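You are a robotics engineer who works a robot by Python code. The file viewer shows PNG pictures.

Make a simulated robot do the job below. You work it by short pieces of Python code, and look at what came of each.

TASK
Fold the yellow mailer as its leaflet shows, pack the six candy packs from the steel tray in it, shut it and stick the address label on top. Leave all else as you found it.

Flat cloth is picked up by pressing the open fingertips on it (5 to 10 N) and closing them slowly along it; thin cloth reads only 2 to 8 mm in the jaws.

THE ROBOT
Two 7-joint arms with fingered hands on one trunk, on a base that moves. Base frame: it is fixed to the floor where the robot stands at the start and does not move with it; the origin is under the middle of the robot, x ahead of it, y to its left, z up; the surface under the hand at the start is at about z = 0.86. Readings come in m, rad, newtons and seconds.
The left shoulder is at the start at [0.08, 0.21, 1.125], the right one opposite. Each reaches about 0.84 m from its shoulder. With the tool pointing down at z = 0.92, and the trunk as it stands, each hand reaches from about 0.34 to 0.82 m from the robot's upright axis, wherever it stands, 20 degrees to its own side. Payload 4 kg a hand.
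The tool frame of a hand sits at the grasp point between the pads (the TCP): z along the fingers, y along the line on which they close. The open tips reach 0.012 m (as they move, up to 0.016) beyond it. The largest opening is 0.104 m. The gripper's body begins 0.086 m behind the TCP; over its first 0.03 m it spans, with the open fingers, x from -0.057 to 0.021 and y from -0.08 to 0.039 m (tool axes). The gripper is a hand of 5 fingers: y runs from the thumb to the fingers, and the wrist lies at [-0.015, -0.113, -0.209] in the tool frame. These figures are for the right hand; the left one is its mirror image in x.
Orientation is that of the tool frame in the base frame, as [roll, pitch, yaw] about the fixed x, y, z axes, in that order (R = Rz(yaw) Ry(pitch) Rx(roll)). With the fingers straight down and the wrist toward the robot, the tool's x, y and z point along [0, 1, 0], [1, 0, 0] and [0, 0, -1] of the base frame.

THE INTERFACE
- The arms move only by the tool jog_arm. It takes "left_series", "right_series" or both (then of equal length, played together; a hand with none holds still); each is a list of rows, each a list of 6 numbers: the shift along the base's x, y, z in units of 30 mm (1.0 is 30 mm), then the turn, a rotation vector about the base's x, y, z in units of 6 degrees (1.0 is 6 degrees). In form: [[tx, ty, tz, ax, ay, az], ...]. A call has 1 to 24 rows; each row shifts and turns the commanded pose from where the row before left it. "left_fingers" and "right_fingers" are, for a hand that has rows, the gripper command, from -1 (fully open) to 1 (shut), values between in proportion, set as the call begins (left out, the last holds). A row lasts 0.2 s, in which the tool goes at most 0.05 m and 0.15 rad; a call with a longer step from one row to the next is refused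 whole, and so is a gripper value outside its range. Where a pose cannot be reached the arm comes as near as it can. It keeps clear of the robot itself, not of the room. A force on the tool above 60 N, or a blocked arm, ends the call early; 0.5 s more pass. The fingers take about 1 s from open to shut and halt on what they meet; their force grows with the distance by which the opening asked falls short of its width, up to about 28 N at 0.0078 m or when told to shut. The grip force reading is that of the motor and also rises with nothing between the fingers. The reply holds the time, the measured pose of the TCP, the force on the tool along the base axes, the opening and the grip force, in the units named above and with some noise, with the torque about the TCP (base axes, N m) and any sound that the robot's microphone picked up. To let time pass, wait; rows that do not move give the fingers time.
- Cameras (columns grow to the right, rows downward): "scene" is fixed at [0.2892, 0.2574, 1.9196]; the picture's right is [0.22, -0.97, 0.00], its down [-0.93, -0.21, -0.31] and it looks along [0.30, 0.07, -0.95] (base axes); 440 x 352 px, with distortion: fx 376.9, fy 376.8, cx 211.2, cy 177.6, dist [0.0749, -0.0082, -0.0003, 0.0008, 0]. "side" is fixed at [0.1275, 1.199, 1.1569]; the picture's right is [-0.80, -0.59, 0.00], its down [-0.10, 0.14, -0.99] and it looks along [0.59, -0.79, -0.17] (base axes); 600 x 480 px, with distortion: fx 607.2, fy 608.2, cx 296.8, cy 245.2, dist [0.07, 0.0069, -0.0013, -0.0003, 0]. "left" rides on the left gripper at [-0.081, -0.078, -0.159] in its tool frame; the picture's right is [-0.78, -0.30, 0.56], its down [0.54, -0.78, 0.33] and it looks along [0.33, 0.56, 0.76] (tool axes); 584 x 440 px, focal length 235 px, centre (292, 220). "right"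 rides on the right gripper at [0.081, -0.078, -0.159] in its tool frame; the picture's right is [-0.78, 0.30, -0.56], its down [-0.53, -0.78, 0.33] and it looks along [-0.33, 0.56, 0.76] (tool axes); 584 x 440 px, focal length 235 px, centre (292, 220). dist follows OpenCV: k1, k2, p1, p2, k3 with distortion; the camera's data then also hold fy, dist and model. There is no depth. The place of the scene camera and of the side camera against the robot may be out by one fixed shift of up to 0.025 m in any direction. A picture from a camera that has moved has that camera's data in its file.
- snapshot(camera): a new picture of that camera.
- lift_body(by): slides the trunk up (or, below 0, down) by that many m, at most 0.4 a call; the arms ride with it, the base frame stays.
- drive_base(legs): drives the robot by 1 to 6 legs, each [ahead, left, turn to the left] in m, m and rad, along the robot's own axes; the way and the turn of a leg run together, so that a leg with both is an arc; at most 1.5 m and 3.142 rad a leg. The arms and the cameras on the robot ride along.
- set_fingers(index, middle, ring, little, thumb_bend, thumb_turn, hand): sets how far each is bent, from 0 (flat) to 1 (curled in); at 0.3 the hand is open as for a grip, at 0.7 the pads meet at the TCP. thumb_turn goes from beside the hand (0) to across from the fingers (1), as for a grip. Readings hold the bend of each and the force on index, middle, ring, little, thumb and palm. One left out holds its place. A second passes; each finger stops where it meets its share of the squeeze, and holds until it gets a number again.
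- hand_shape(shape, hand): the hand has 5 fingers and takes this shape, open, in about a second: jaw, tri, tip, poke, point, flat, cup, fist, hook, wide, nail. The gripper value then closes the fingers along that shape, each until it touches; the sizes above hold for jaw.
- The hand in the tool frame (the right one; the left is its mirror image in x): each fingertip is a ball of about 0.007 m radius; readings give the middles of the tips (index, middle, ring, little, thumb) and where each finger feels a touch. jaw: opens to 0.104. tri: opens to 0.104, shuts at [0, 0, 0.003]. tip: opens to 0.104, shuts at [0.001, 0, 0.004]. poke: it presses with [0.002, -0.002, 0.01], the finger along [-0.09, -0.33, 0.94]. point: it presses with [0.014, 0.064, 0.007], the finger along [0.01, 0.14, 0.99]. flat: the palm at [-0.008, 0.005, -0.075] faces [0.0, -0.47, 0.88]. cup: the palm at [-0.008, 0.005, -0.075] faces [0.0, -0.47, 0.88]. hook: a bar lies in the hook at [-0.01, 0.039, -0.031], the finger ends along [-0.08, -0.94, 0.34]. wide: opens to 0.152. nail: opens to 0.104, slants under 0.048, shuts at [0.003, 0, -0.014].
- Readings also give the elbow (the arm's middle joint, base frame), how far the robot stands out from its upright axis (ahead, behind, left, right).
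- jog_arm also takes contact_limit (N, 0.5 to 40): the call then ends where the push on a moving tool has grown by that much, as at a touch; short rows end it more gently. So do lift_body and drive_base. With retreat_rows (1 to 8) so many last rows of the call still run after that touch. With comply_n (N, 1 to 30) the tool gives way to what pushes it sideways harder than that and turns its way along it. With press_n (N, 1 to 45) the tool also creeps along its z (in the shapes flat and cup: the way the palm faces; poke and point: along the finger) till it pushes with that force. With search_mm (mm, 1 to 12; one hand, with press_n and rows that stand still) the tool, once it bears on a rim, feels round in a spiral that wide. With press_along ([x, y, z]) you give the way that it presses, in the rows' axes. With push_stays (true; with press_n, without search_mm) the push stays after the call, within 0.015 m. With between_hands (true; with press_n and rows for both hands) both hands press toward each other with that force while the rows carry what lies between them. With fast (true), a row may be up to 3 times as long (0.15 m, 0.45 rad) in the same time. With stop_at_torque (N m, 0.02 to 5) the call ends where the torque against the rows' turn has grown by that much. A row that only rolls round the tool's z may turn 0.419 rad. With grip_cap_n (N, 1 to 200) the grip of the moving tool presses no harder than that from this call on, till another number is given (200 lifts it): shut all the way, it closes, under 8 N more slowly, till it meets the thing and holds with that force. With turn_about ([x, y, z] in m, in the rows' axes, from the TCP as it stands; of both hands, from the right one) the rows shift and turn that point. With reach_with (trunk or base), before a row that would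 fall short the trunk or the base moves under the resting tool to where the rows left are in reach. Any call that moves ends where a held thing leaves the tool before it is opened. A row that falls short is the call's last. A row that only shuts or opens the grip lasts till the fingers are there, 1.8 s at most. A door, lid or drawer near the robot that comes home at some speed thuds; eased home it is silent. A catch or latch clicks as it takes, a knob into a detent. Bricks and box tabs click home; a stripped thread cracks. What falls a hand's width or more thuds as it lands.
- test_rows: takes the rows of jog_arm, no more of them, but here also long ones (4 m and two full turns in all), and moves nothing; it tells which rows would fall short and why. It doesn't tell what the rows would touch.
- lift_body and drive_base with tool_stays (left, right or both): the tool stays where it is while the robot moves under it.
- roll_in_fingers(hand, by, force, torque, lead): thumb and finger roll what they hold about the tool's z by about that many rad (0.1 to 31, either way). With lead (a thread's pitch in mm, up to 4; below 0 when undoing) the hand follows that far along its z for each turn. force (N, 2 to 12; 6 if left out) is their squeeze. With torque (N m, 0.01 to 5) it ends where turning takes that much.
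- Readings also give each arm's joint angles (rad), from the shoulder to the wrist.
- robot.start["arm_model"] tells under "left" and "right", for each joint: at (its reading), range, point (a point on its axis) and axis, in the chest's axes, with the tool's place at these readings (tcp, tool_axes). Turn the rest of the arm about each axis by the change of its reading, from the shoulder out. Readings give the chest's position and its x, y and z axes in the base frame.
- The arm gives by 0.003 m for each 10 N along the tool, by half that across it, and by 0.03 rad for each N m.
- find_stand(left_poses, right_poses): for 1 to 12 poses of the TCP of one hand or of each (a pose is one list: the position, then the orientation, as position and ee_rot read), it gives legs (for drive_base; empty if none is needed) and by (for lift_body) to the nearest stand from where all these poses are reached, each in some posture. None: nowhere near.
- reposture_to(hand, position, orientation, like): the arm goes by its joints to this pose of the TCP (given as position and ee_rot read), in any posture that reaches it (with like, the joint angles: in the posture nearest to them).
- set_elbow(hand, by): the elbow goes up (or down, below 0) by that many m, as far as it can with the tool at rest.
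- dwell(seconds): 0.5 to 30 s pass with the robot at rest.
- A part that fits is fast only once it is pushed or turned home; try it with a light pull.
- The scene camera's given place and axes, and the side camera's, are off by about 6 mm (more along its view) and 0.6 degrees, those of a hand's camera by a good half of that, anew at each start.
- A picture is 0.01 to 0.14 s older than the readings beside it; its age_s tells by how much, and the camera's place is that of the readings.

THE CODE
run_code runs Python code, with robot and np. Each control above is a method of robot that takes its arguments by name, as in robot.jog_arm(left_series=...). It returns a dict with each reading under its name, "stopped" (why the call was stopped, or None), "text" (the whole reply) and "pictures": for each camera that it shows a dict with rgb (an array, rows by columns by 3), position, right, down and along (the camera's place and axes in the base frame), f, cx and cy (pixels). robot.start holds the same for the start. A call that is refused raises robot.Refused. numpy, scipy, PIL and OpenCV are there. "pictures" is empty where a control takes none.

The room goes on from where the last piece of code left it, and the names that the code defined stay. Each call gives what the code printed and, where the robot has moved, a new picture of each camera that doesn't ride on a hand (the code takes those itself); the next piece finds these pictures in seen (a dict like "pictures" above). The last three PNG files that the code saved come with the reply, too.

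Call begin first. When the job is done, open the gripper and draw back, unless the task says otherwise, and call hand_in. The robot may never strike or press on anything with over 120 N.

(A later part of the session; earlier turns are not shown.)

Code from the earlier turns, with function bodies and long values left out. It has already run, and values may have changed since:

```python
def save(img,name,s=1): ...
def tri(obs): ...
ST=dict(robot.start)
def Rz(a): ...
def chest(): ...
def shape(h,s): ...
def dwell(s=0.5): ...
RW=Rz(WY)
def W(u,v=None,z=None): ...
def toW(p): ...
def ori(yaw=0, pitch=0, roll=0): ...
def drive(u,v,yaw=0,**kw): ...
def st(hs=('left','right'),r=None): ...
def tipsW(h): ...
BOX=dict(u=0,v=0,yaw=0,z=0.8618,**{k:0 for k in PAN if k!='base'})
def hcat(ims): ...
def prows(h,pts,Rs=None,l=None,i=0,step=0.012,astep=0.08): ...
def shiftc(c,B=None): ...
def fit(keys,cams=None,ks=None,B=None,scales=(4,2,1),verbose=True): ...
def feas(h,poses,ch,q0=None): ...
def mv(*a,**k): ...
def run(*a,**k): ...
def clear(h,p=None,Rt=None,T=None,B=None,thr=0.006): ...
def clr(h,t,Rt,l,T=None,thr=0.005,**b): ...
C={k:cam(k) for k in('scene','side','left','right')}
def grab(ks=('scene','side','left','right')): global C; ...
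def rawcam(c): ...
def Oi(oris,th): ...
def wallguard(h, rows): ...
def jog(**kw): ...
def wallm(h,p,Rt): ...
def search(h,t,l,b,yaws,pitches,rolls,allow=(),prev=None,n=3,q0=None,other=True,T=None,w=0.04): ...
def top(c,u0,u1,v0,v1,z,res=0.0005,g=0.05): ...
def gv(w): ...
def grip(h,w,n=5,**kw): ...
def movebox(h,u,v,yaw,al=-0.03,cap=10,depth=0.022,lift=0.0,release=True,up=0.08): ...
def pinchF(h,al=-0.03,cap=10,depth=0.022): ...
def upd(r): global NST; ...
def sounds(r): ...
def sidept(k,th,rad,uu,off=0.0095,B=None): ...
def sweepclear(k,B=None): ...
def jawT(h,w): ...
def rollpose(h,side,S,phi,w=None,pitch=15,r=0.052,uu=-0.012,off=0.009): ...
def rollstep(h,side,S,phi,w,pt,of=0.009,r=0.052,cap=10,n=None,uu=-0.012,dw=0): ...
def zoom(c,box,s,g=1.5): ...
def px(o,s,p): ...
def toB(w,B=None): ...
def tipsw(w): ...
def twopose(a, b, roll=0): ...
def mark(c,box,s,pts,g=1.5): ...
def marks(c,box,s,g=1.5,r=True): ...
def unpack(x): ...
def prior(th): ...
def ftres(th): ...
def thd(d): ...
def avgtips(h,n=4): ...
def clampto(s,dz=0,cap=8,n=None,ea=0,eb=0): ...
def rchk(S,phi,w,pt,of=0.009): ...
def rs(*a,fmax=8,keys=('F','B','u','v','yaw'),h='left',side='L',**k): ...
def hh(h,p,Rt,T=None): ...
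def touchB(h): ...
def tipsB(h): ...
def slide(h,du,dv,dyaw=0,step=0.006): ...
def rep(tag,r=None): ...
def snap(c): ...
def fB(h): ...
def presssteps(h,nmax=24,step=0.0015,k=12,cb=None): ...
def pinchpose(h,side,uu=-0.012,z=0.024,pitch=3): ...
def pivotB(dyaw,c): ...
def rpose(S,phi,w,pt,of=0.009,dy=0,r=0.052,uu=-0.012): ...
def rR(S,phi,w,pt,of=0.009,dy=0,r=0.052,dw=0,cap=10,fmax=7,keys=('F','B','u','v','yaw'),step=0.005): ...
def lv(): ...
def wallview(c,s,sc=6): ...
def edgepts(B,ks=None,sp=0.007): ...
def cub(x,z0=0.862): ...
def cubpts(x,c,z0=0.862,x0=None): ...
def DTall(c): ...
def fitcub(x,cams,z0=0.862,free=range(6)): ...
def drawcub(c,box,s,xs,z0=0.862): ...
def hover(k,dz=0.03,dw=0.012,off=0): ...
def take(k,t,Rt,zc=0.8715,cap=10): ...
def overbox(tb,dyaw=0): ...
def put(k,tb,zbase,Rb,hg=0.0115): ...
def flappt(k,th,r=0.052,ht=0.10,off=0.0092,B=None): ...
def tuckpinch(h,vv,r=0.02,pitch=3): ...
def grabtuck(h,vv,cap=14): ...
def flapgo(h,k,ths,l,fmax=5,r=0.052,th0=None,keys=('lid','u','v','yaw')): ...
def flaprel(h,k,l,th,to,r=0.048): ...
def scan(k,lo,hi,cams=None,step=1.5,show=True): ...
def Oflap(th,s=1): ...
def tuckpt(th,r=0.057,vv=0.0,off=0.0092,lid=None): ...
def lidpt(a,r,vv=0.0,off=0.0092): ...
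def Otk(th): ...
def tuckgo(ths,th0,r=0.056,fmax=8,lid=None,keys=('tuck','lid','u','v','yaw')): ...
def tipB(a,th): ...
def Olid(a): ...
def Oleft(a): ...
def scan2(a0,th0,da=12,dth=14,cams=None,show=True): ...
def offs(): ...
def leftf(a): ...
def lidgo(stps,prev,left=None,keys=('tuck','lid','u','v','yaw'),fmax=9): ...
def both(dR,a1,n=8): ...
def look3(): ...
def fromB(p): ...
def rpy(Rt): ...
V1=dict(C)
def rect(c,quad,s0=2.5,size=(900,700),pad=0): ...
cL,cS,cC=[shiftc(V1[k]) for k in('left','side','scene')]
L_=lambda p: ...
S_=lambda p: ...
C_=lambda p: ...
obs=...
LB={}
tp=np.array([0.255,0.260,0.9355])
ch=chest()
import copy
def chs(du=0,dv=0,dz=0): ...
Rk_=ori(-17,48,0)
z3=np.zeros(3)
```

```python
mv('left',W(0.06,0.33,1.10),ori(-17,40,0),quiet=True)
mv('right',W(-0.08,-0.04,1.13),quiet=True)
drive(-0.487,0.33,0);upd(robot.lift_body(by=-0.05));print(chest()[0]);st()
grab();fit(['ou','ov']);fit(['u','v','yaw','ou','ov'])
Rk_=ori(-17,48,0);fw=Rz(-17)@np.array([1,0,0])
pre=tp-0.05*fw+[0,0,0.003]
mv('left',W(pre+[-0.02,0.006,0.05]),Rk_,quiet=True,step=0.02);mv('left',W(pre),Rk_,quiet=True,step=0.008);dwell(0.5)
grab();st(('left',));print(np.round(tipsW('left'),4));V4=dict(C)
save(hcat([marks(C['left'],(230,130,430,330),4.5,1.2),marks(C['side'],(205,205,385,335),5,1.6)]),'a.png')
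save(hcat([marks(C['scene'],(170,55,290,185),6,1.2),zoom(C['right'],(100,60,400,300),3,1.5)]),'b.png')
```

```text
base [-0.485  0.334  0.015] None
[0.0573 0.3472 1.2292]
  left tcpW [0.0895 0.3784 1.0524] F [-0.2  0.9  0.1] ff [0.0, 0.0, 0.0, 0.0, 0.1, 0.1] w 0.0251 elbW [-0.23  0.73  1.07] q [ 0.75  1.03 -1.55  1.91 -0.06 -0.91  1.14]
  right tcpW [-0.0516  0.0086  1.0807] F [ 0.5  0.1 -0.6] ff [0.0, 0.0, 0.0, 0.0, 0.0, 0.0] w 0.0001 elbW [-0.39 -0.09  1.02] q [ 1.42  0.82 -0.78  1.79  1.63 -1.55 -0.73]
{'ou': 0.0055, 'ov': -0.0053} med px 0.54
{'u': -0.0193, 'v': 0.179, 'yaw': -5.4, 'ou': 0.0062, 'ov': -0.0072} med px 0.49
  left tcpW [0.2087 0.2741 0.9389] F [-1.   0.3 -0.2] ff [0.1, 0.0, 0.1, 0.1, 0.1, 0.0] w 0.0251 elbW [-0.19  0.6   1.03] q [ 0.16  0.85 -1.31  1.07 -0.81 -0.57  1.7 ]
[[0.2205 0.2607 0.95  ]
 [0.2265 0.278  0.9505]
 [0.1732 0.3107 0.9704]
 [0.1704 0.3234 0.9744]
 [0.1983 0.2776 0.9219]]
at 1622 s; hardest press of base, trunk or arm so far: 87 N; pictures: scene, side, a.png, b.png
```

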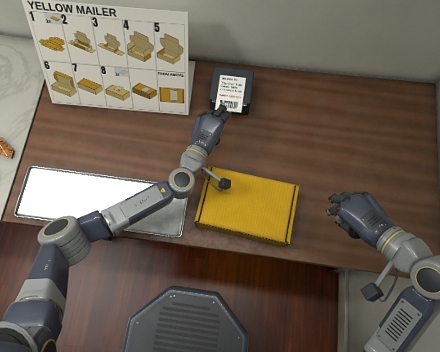

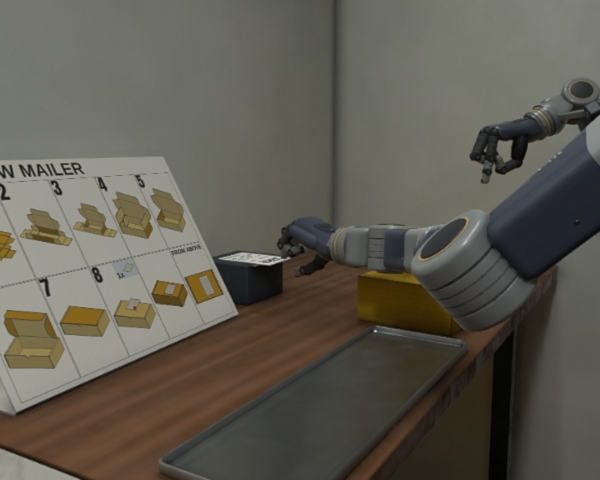

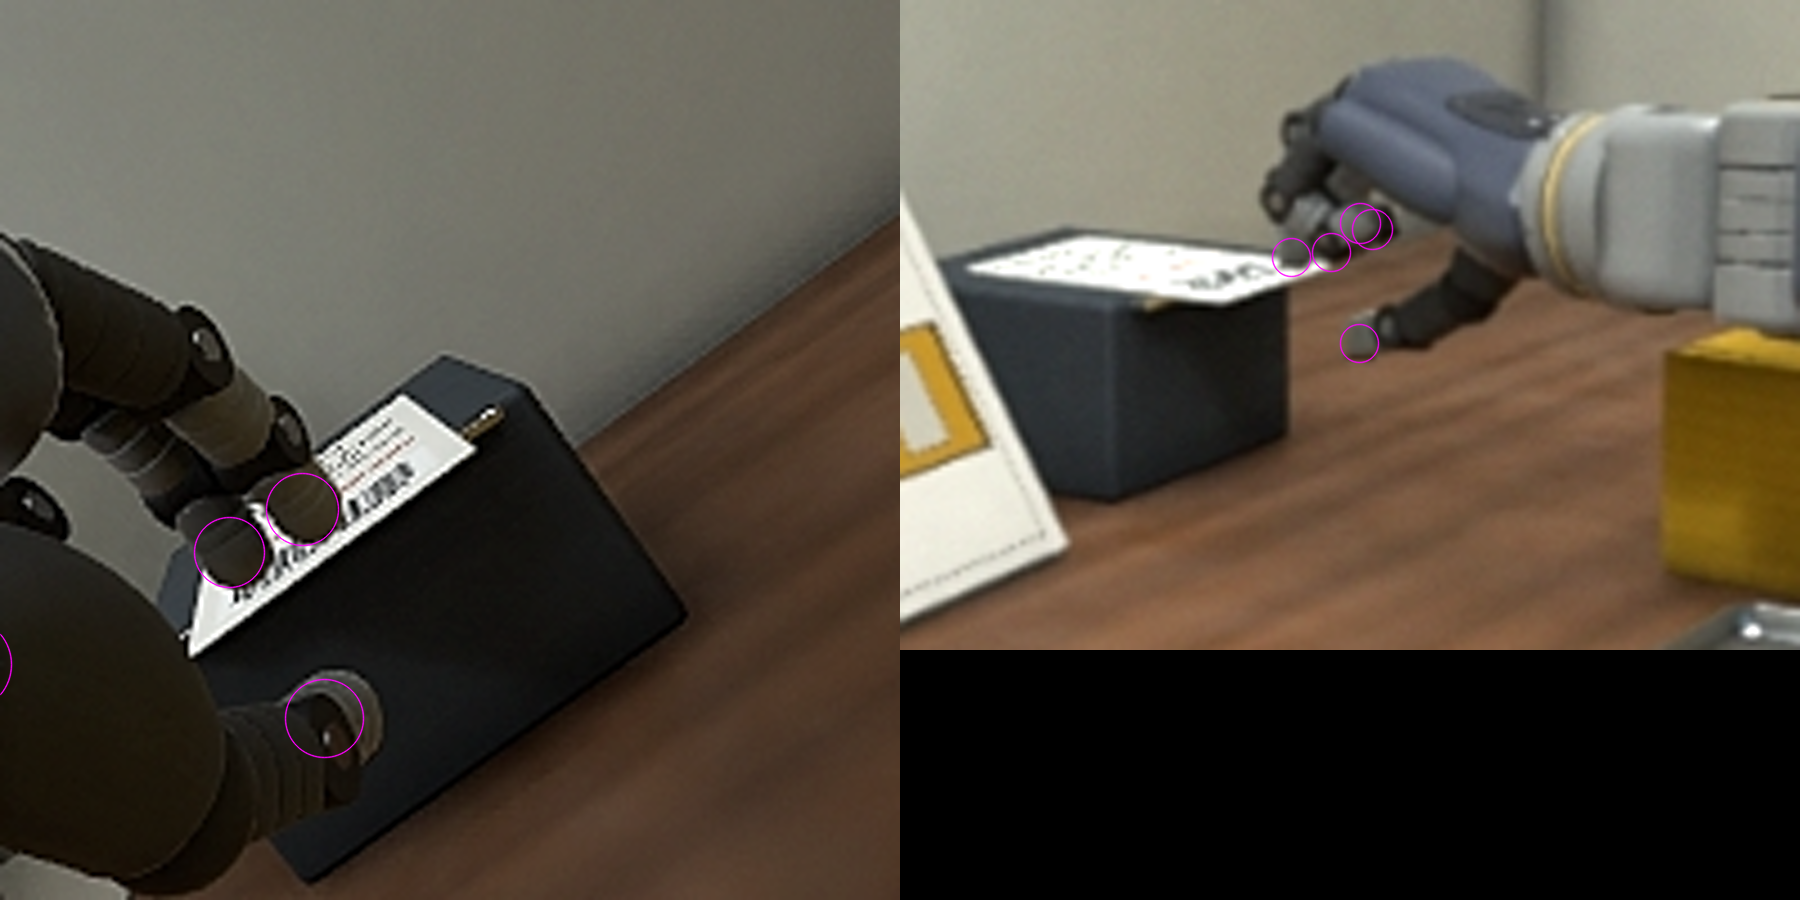

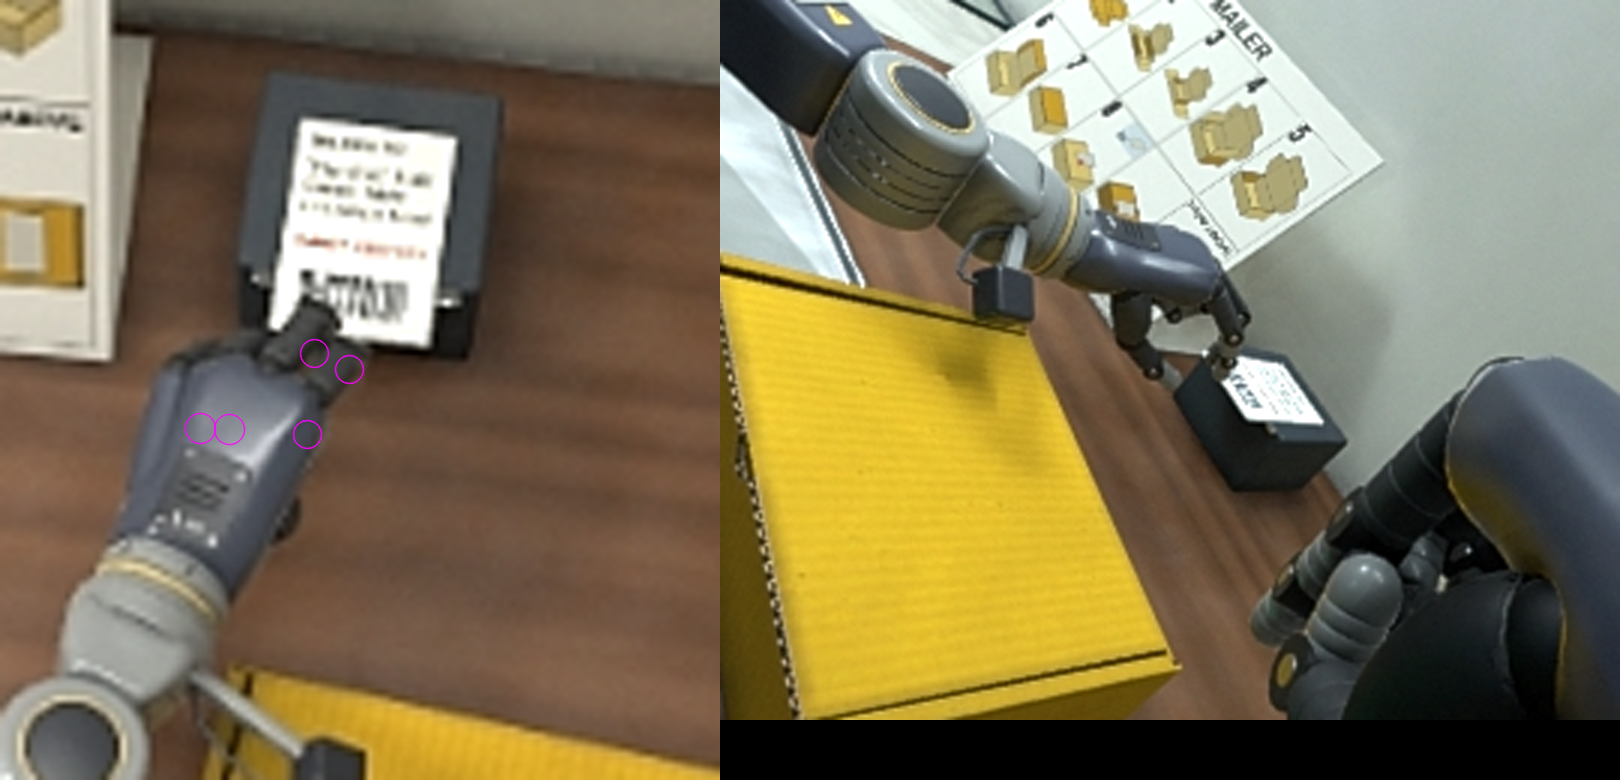

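```python
cL,cS,cC=[shiftc(V4[k]) for k in('left','side','scene')]
L_=lambda p:(cL,*px((230,130),4.5,p));S_=lambda p:(cS,*px((205,205),5,(p[0]-900,p[1])));C_=lambda p:(cC,*px((170,55),6,p))
obs={'FR':[L_((403,395)),S_((1075,236)),C_((456,131))],'NR':[L_((476,450)),C_((432,346)),(cS,*px((195,235),8,(772,183)))],'NL':[L_((190,657)),S_((1225,303))],'FL':[S_((967,268)),C_((300,119))],'barR':[L_((500,413)),C_((461,301))],'barL':[L_((180,638)),C_((250,277)),S_((1147,307))]}
LB2={}
for k,o in obs.items():
    p,e=tri(o);LB2[k]=toW(p);print(k,np.round(LB2[k],4),[a.tolist() for a in e])
print(clear('left',thr=0.03))
```

```text
FR [0.3619 0.2247 0.9359] [[-0.9, -1.3], [-0.3, 1.0], [0.1, 0.3]]
NR [0.2436 0.224  0.936 ] [[-0.3, -2.6], [-0.2, 0.4], [-0.5, 0.8]]
NL [0.2399 0.3007 0.9356] [[-0.5, -0.8], [0.1, 0.5]]
FL [0.3564 0.3014 0.9389] [[-0.7, -0.4], [0.2, 0.5]]
barR [0.2738 0.2126 0.9302] [[0.2, -0.1], [-0.1, -0.0]]
barL [0.2696 0.3108 0.9337] [[-2.8, 0.8], [1.4, 0.8], [-1.4, 0.0]]
[]
at 1622 s; hardest press of base, trunk or arm so far: 87 N; pictures: none, as the robot has not moved
```

```python
lm=np.array([0,0,0.0036]);tp=np.array([0.2605,0.2625,0.9345])
run('left',prows('left',[tp-0.03*fw,tp],Rk_,lm,step=0.004));dwell(0.5);print(np.round(tipsW('left'),4),fB('left'),ST['left_finger forces'],clear('left',thr=0.03))
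def lookL(box=(230,130,430,330)):
    grab();save(hcat([marks(C['left'],box,4.5,1.3),marks(C['side'],(205,205,385,335),5,1.6)]),'a.png')
    save(hcat([marks(C['scene'],(170,55,290,185),6,1.2),zoom(C['right'],(170,100,360,260),5,1.3)]),'b.png')
lookL()
```

```text
[[0.2697 0.2515 0.9488]
 [0.2757 0.2688 0.9493]
 [0.2224 0.3016 0.9692]
 [0.2196 0.3143 0.9732]
 [0.2475 0.2684 0.9207]] [ 0.4 -0.1  0. ] [0.1, 0.1, 0.0, 0.0, 0.1, 0.1] [(28, 'lid', 'cam')]
at 1626 s; hardest press of base, trunk or arm so far: 87 N; pictures: scene, side, a.png, b.png
```

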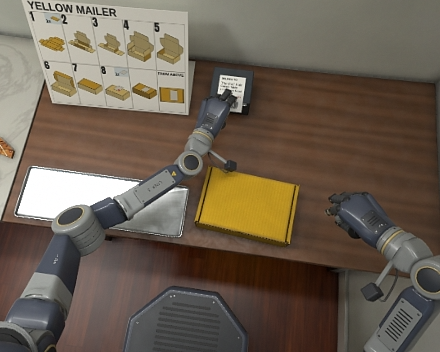

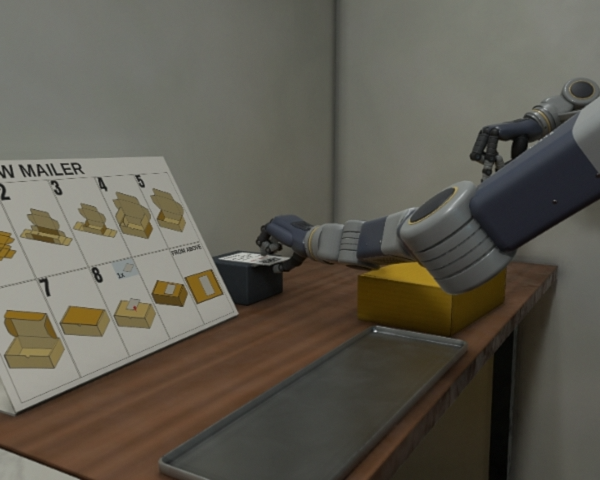

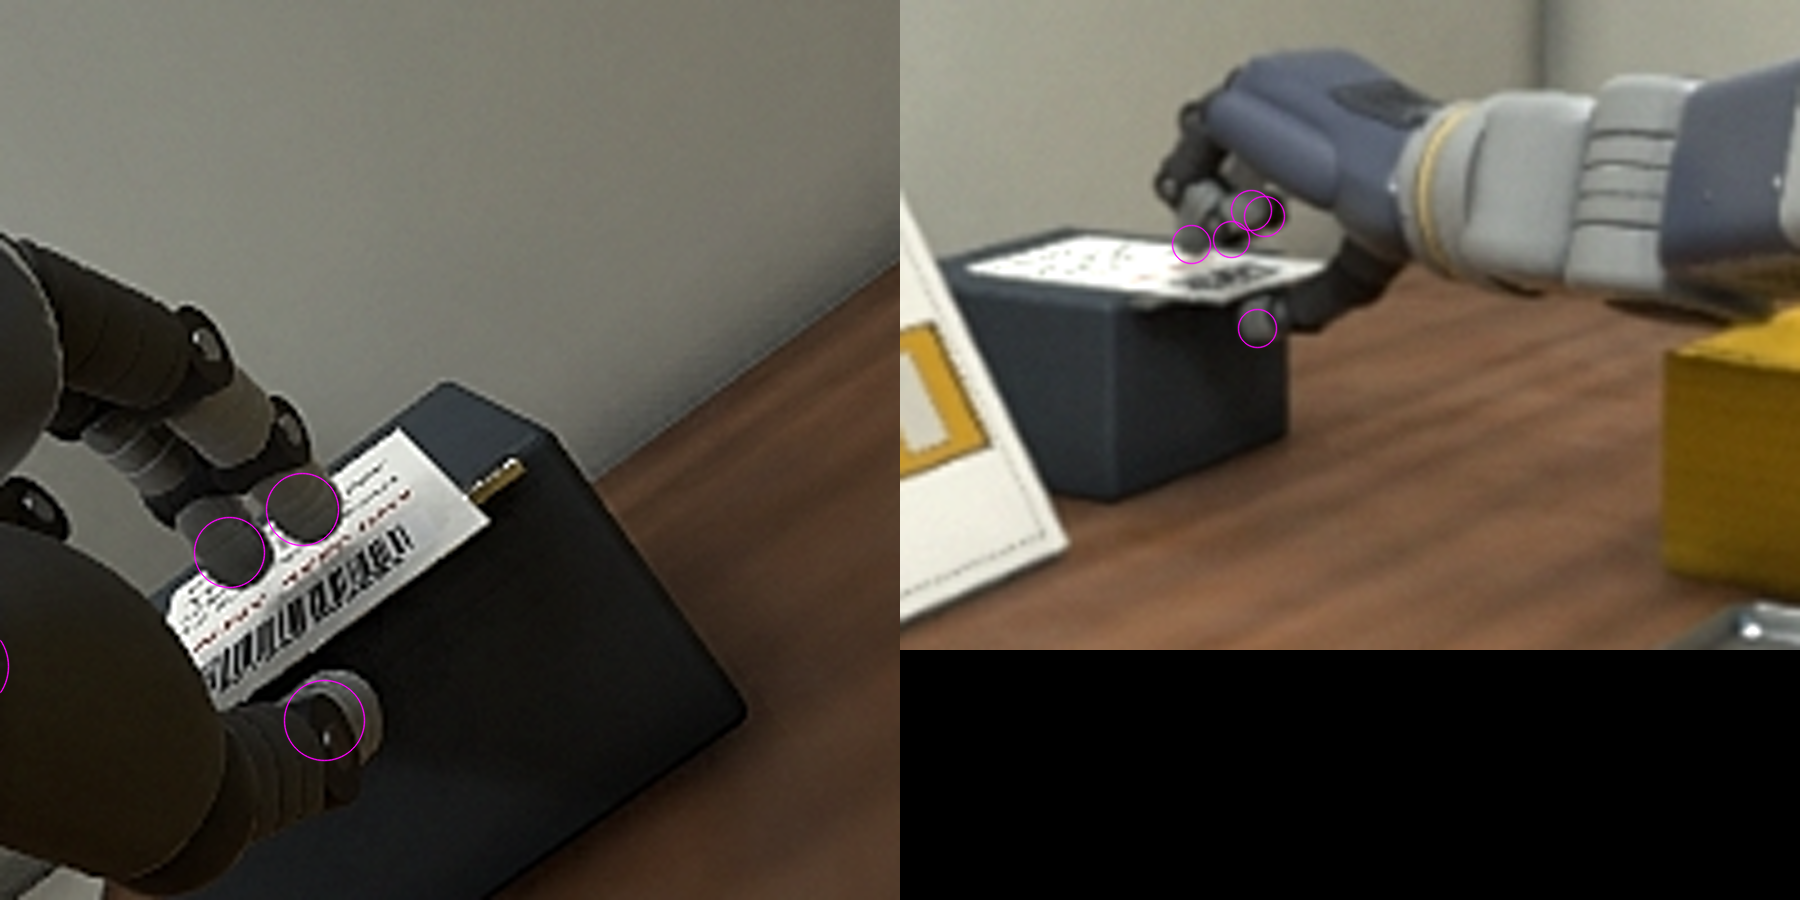

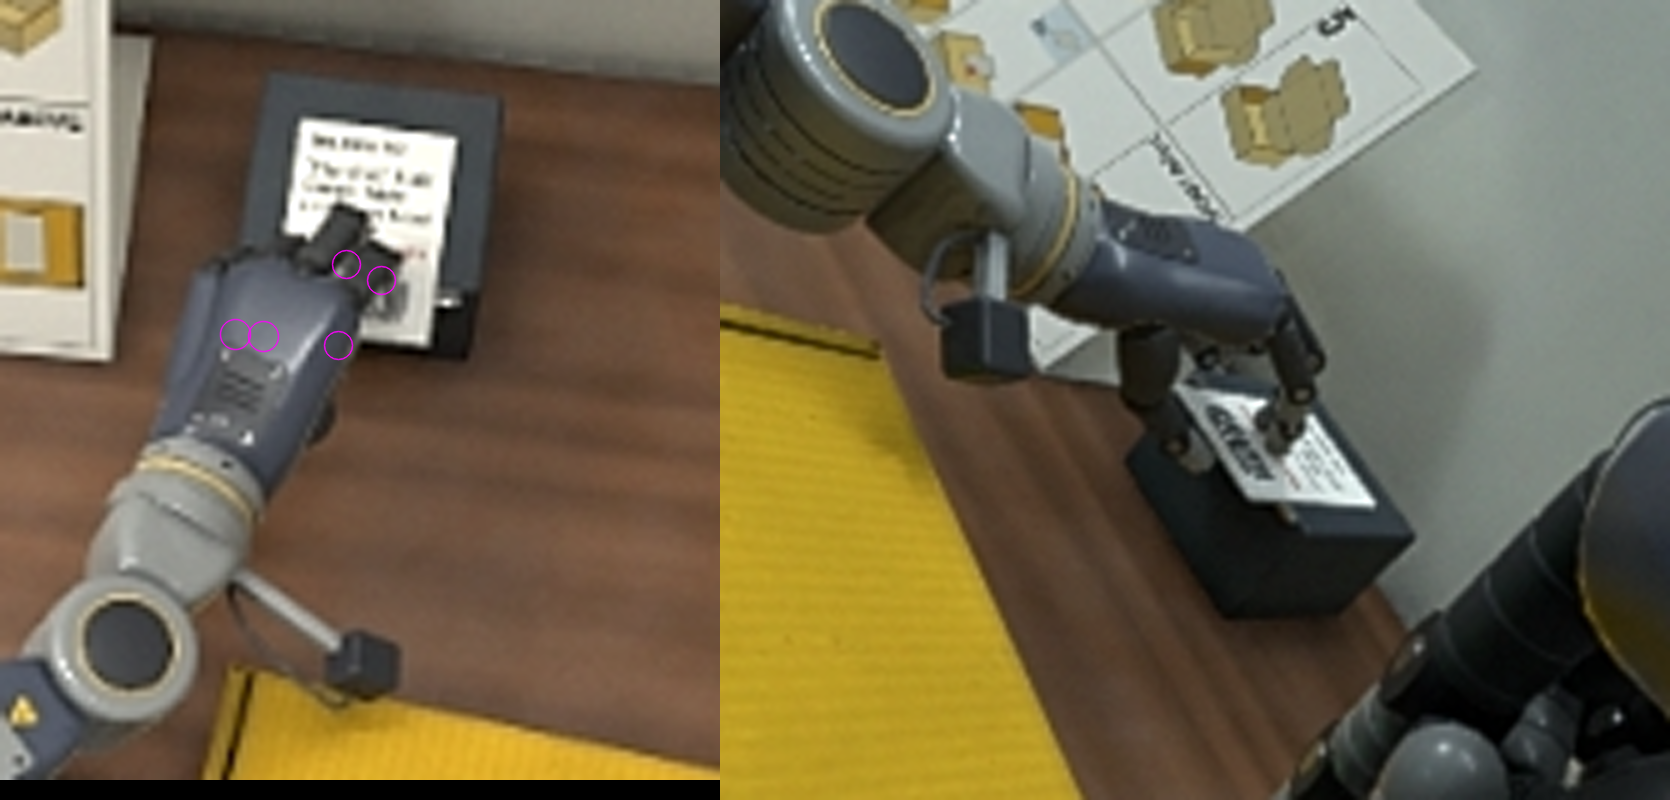

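```python
r=jog(left_series=[[0]*6]*10,left_fingers=1.0,grip_cap_n=4);sounds(r);dwell(0.5)
print(np.round(tipsW('left'),4),fB('left'),ST['left_finger forces'],ST['left_gripper_width'],ST['left_touch']);lookL()
```

```text
[[0.2635 0.2557 0.9412]
 [0.2702 0.2717 0.9434]
 [0.219  0.3044 0.9757]
 [0.2162 0.3167 0.979 ]
 [0.2516 0.268  0.9254]] [-0.2  0.2  0.7] [2.4, 0.9, 0.0, 0.0, 4.5, 0.0] 0.006 [[-0.007, 0.0025, 0.0086], [0.0049, 0.0056, 0.0117], None, None, [-0.0004, -0.0139, -0.0103]]
at 1629 s; hardest press of base, trunk or arm so far: 87 N; pictures: scene, side, a.png, b.png
```

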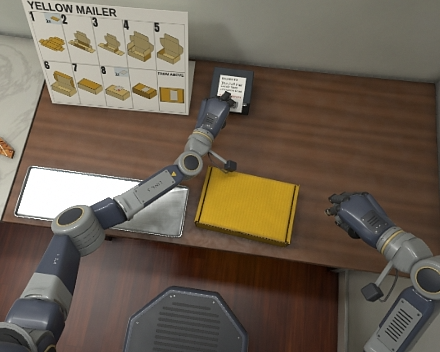

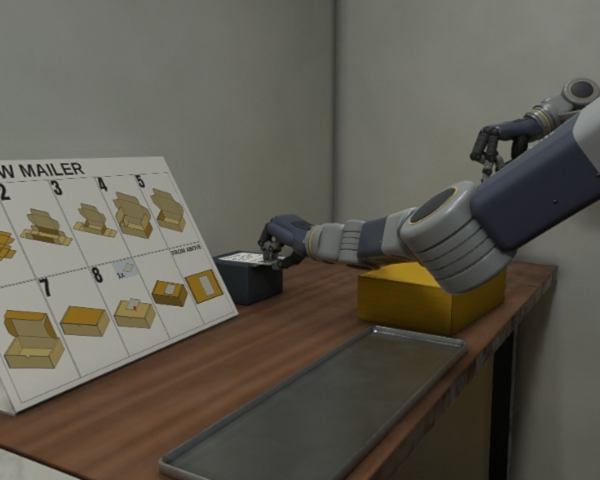

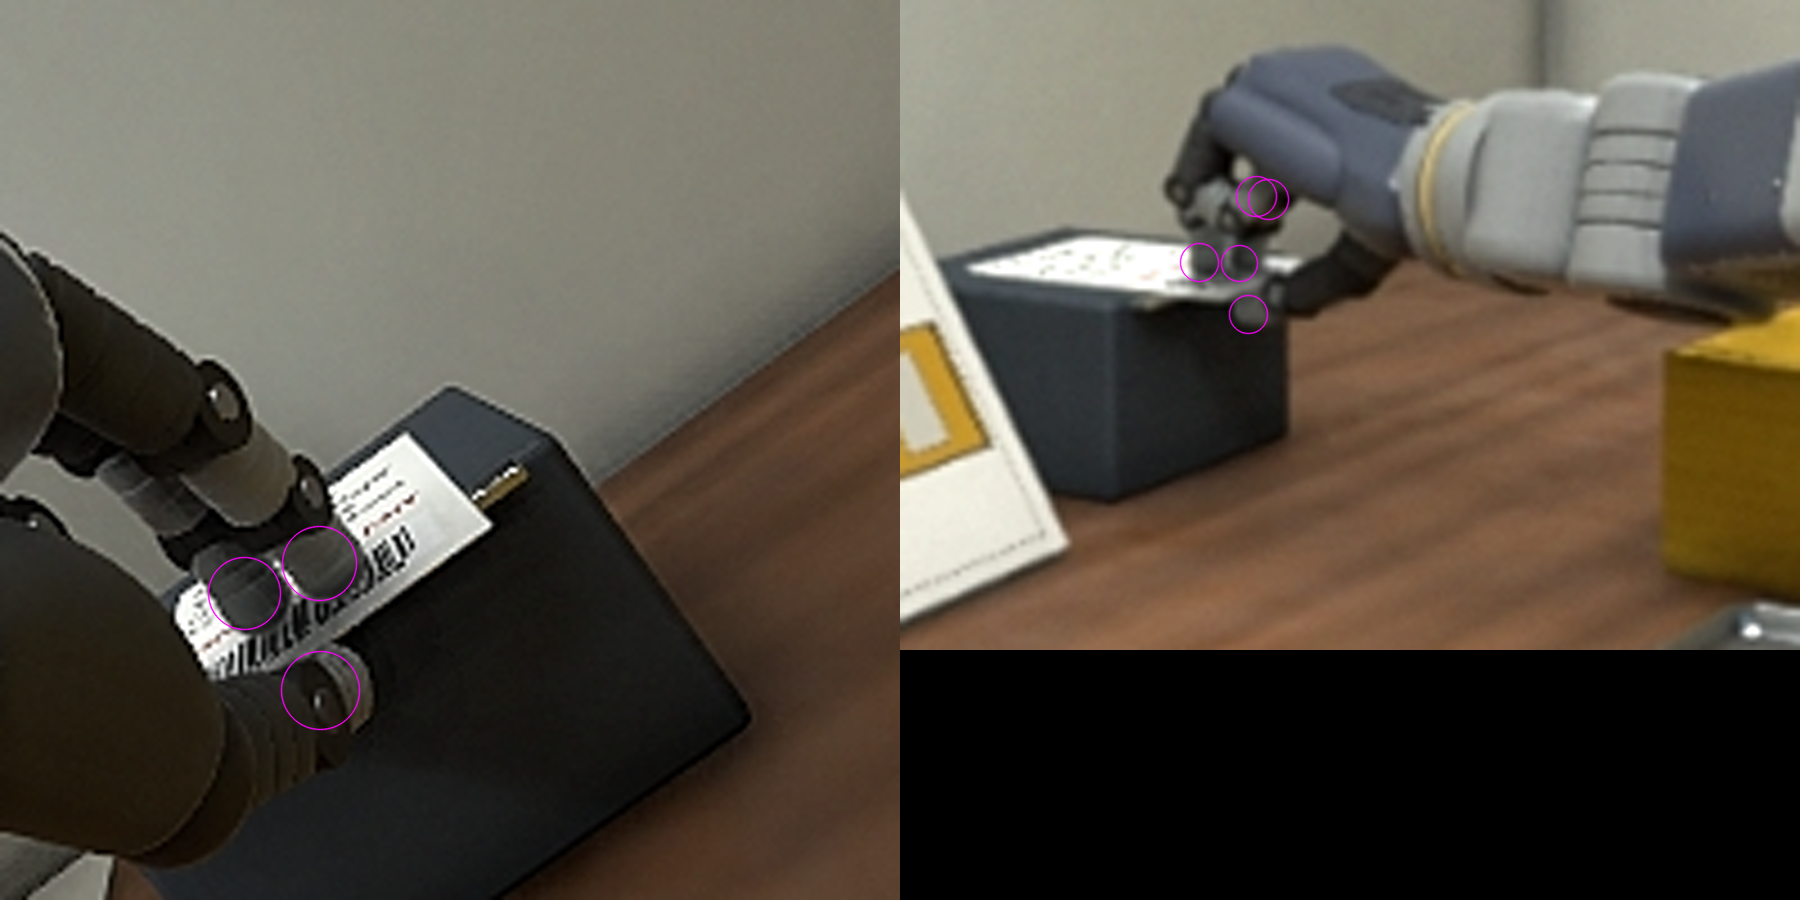

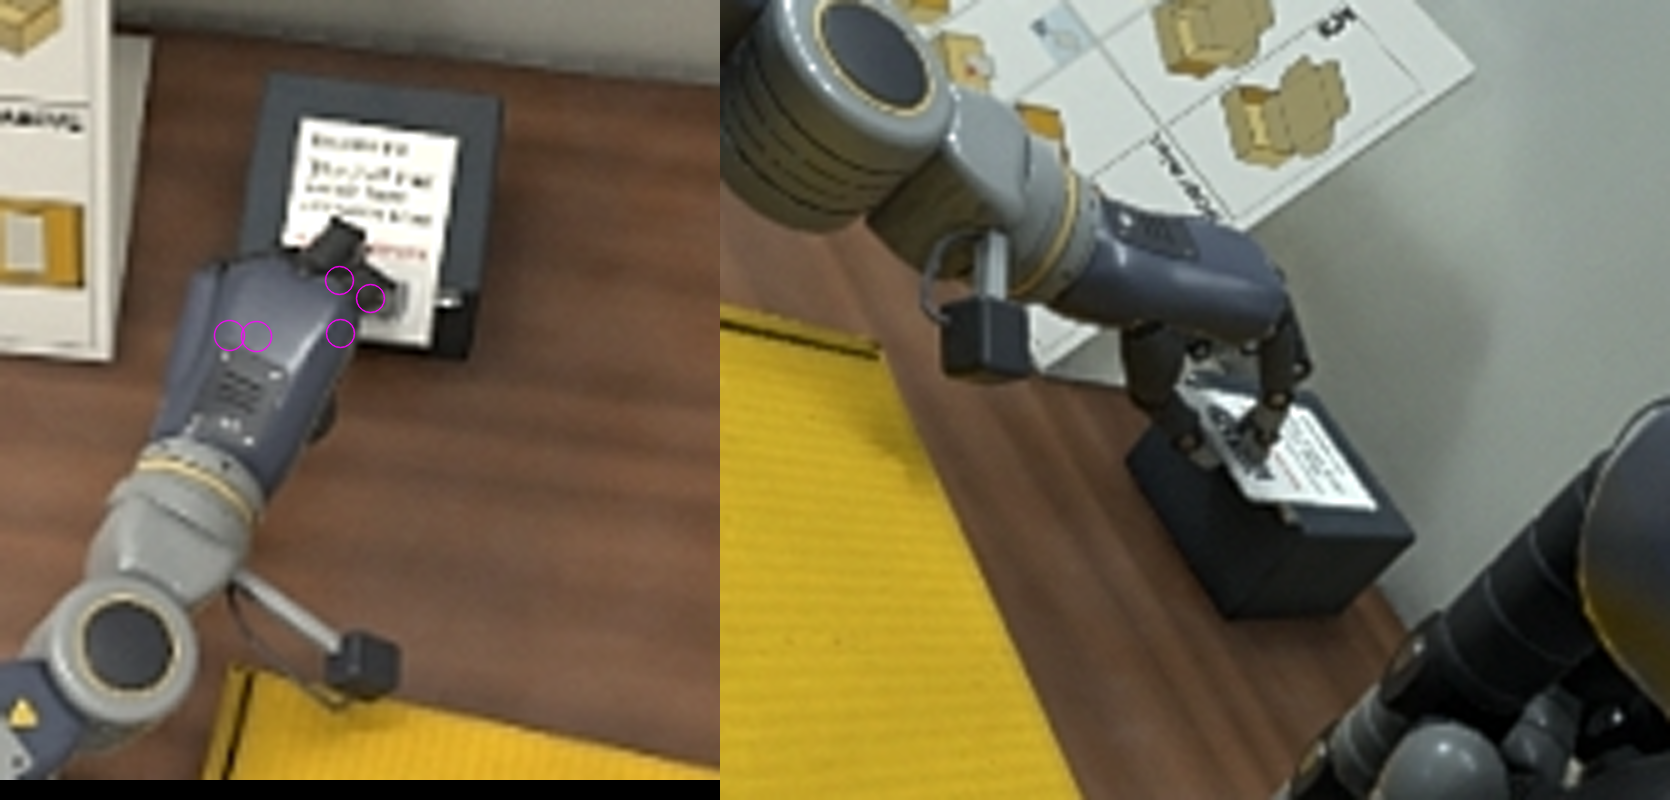

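```python
for h_,p_,du in [(0.008,49,0.0),(0.02,52,0.001)]:
    run('left',prows('left',[tp+[du,0,h_]],[ori(-17,p_,0)],lm,step=0.002,astep=0.02));dwell(0.5)
    print(h_,fB('left'),ST['left_finger forces'],ST['left_gripper_width'],ST['left_touch'])
lookL()
```

```text
0.008 [-0.   0.2  0.6] [2.1, 1.1, 0.0, 0.0, 2.7, 0.0] 0.0057 [[-0.0079, 0.0014, 0.0066], [0.01, 0.0058, 0.0107], None, None, [-0.0007, -0.0133, -0.0116]]
0.02 [-0.4  0.1  0.2] [1.8, 0.9, 0.0, 0.0, 2.2, 0.0] 0.0054 [[-0.0083, -0.0012, 0.0057], [0.01, 0.002, 0.0069], None, None, [0.0, -0.0098, -0.0102]]
at 1633 s; hardest press of base, trunk or arm so far: 87 N; pictures: scene, side, a.png, b.png
```

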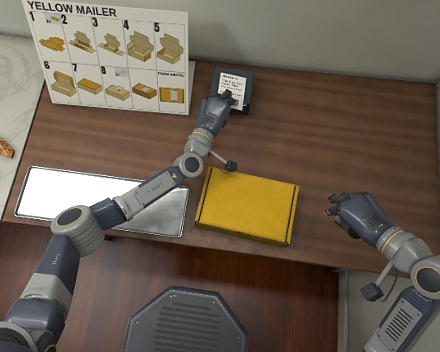

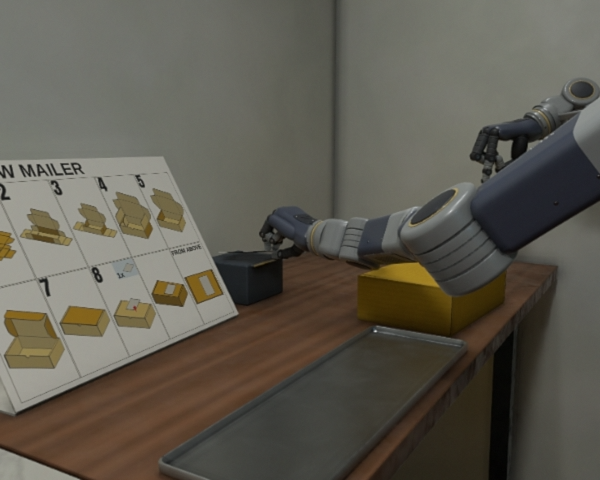

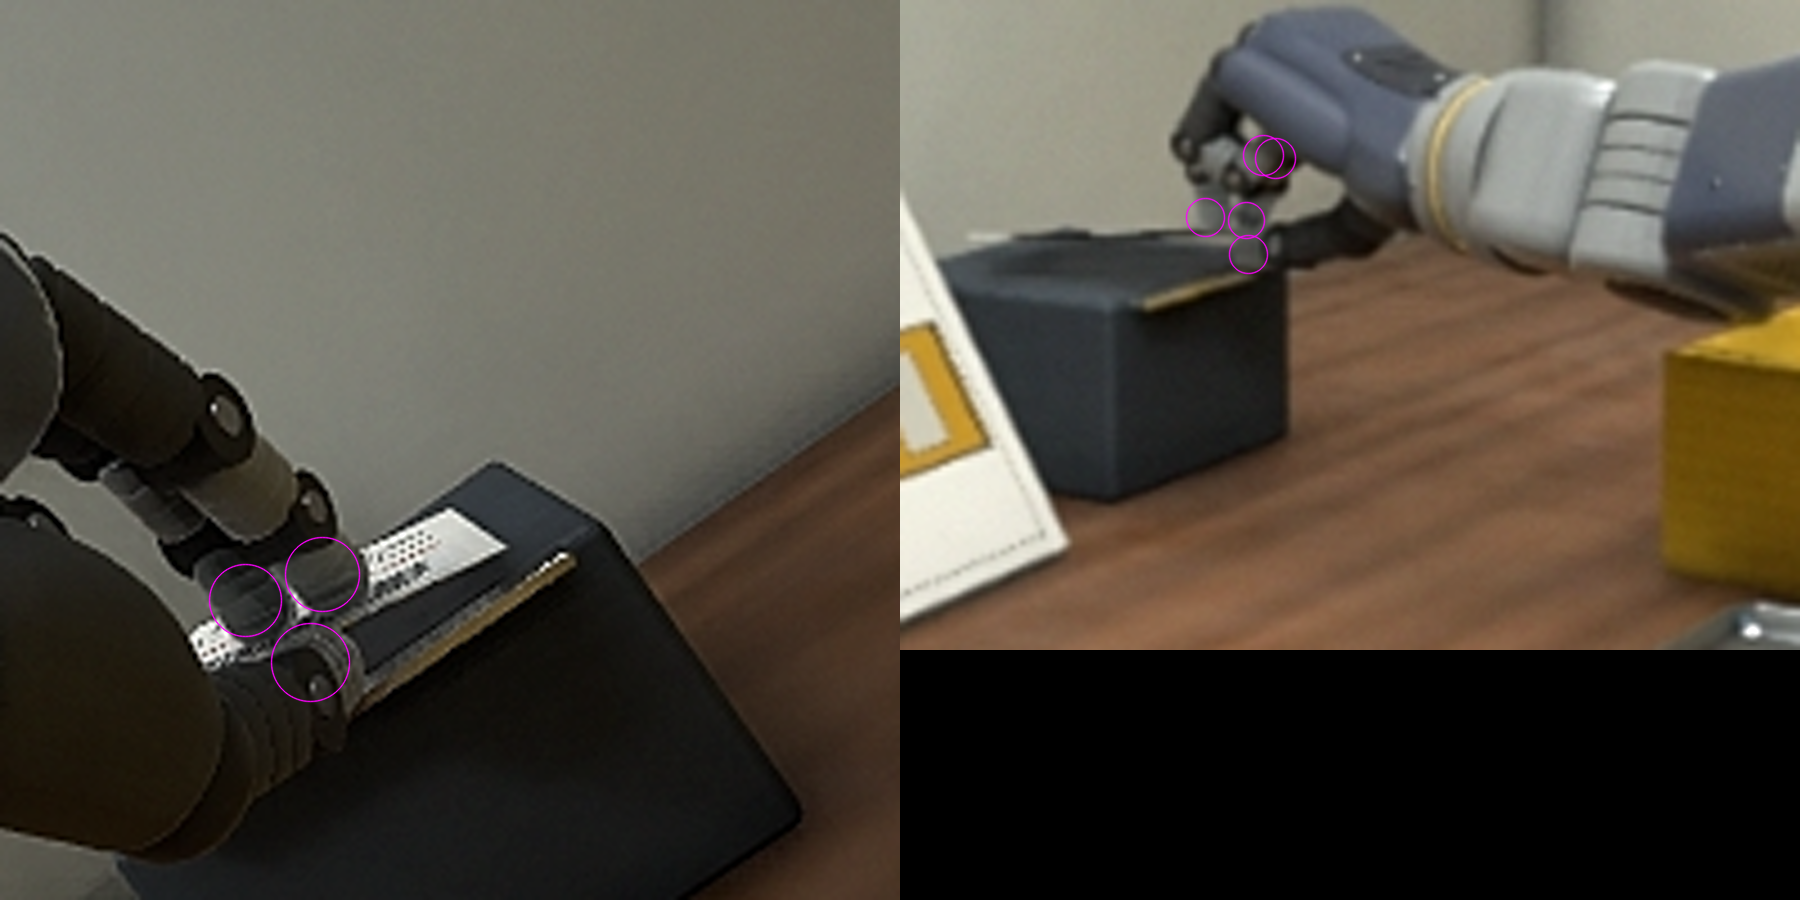

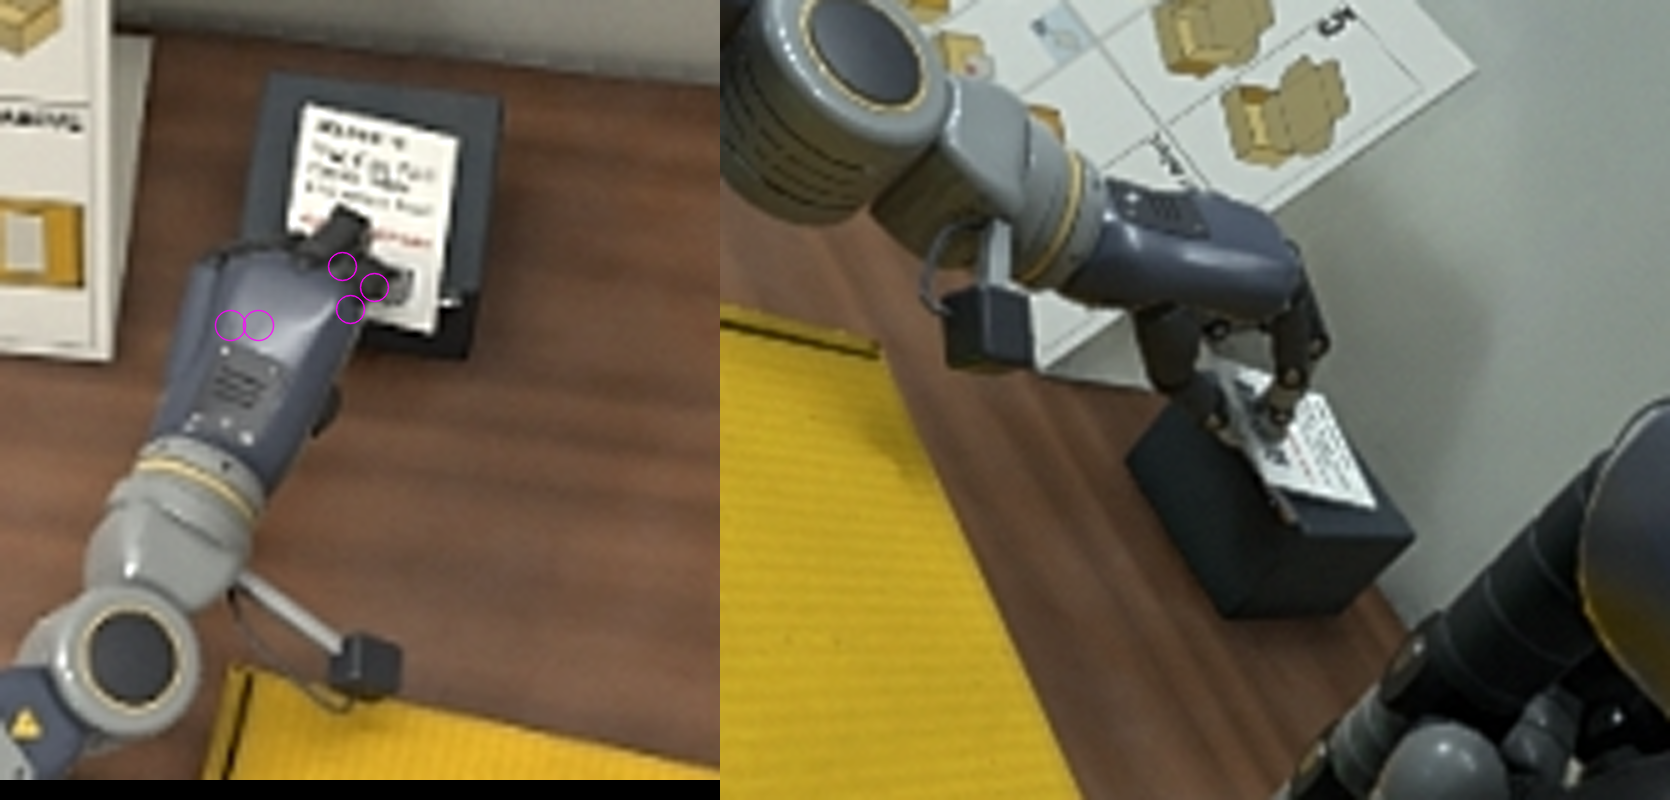

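```python
for h_,p_,du in [(0.032,55,0.003),(0.045,58,0.005),(0.06,61,0.006)]:
    run('left',prows('left',[tp+[du,0,h_]],[ori(-17,p_,0)],lm,step=0.002,astep=0.02));dwell(0.5)
    print(h_,fB('left'),ST['left_finger forces'],ST['left_gripper_width'],ST['left_touch'])
lookL((230,130,450,330))
```

```text
0.032 [ 0.1 -0.1  0.2] [0.7, 0.3, 0.1, 0.1, 0.9, 0.0] 0.0053 [[-0.0068, -0.0032, 0.0061], [0.0104, 0.0003, 0.0052], None, None, [-0.0014, -0.004, -0.0005]]
0.045 [-0.2 -0.2  0.1] [1.2, 0.7, 0.1, 0.0, 1.8, 0.0] 0.0013 [[-0.0072, -0.0038, 0.0032], [0.0091, -0.0015, 0.0041], None, None, [-0.0004, -0.0034, 0.0009]]
0.06 [-0.3  0.2 -0.1] [1.2, 0.8, 0.0, 0.0, 1.8, 0.0] 0.0018 [[-0.0063, -0.0043, 0.0035], [0.0102, -0.0021, 0.0024], None, None, [-0.0007, -0.0036, 0.0025]]
at 1640 s; hardest press of base, trunk or arm so far: 87 N; pictures: scene, side, a.png, b.png
```

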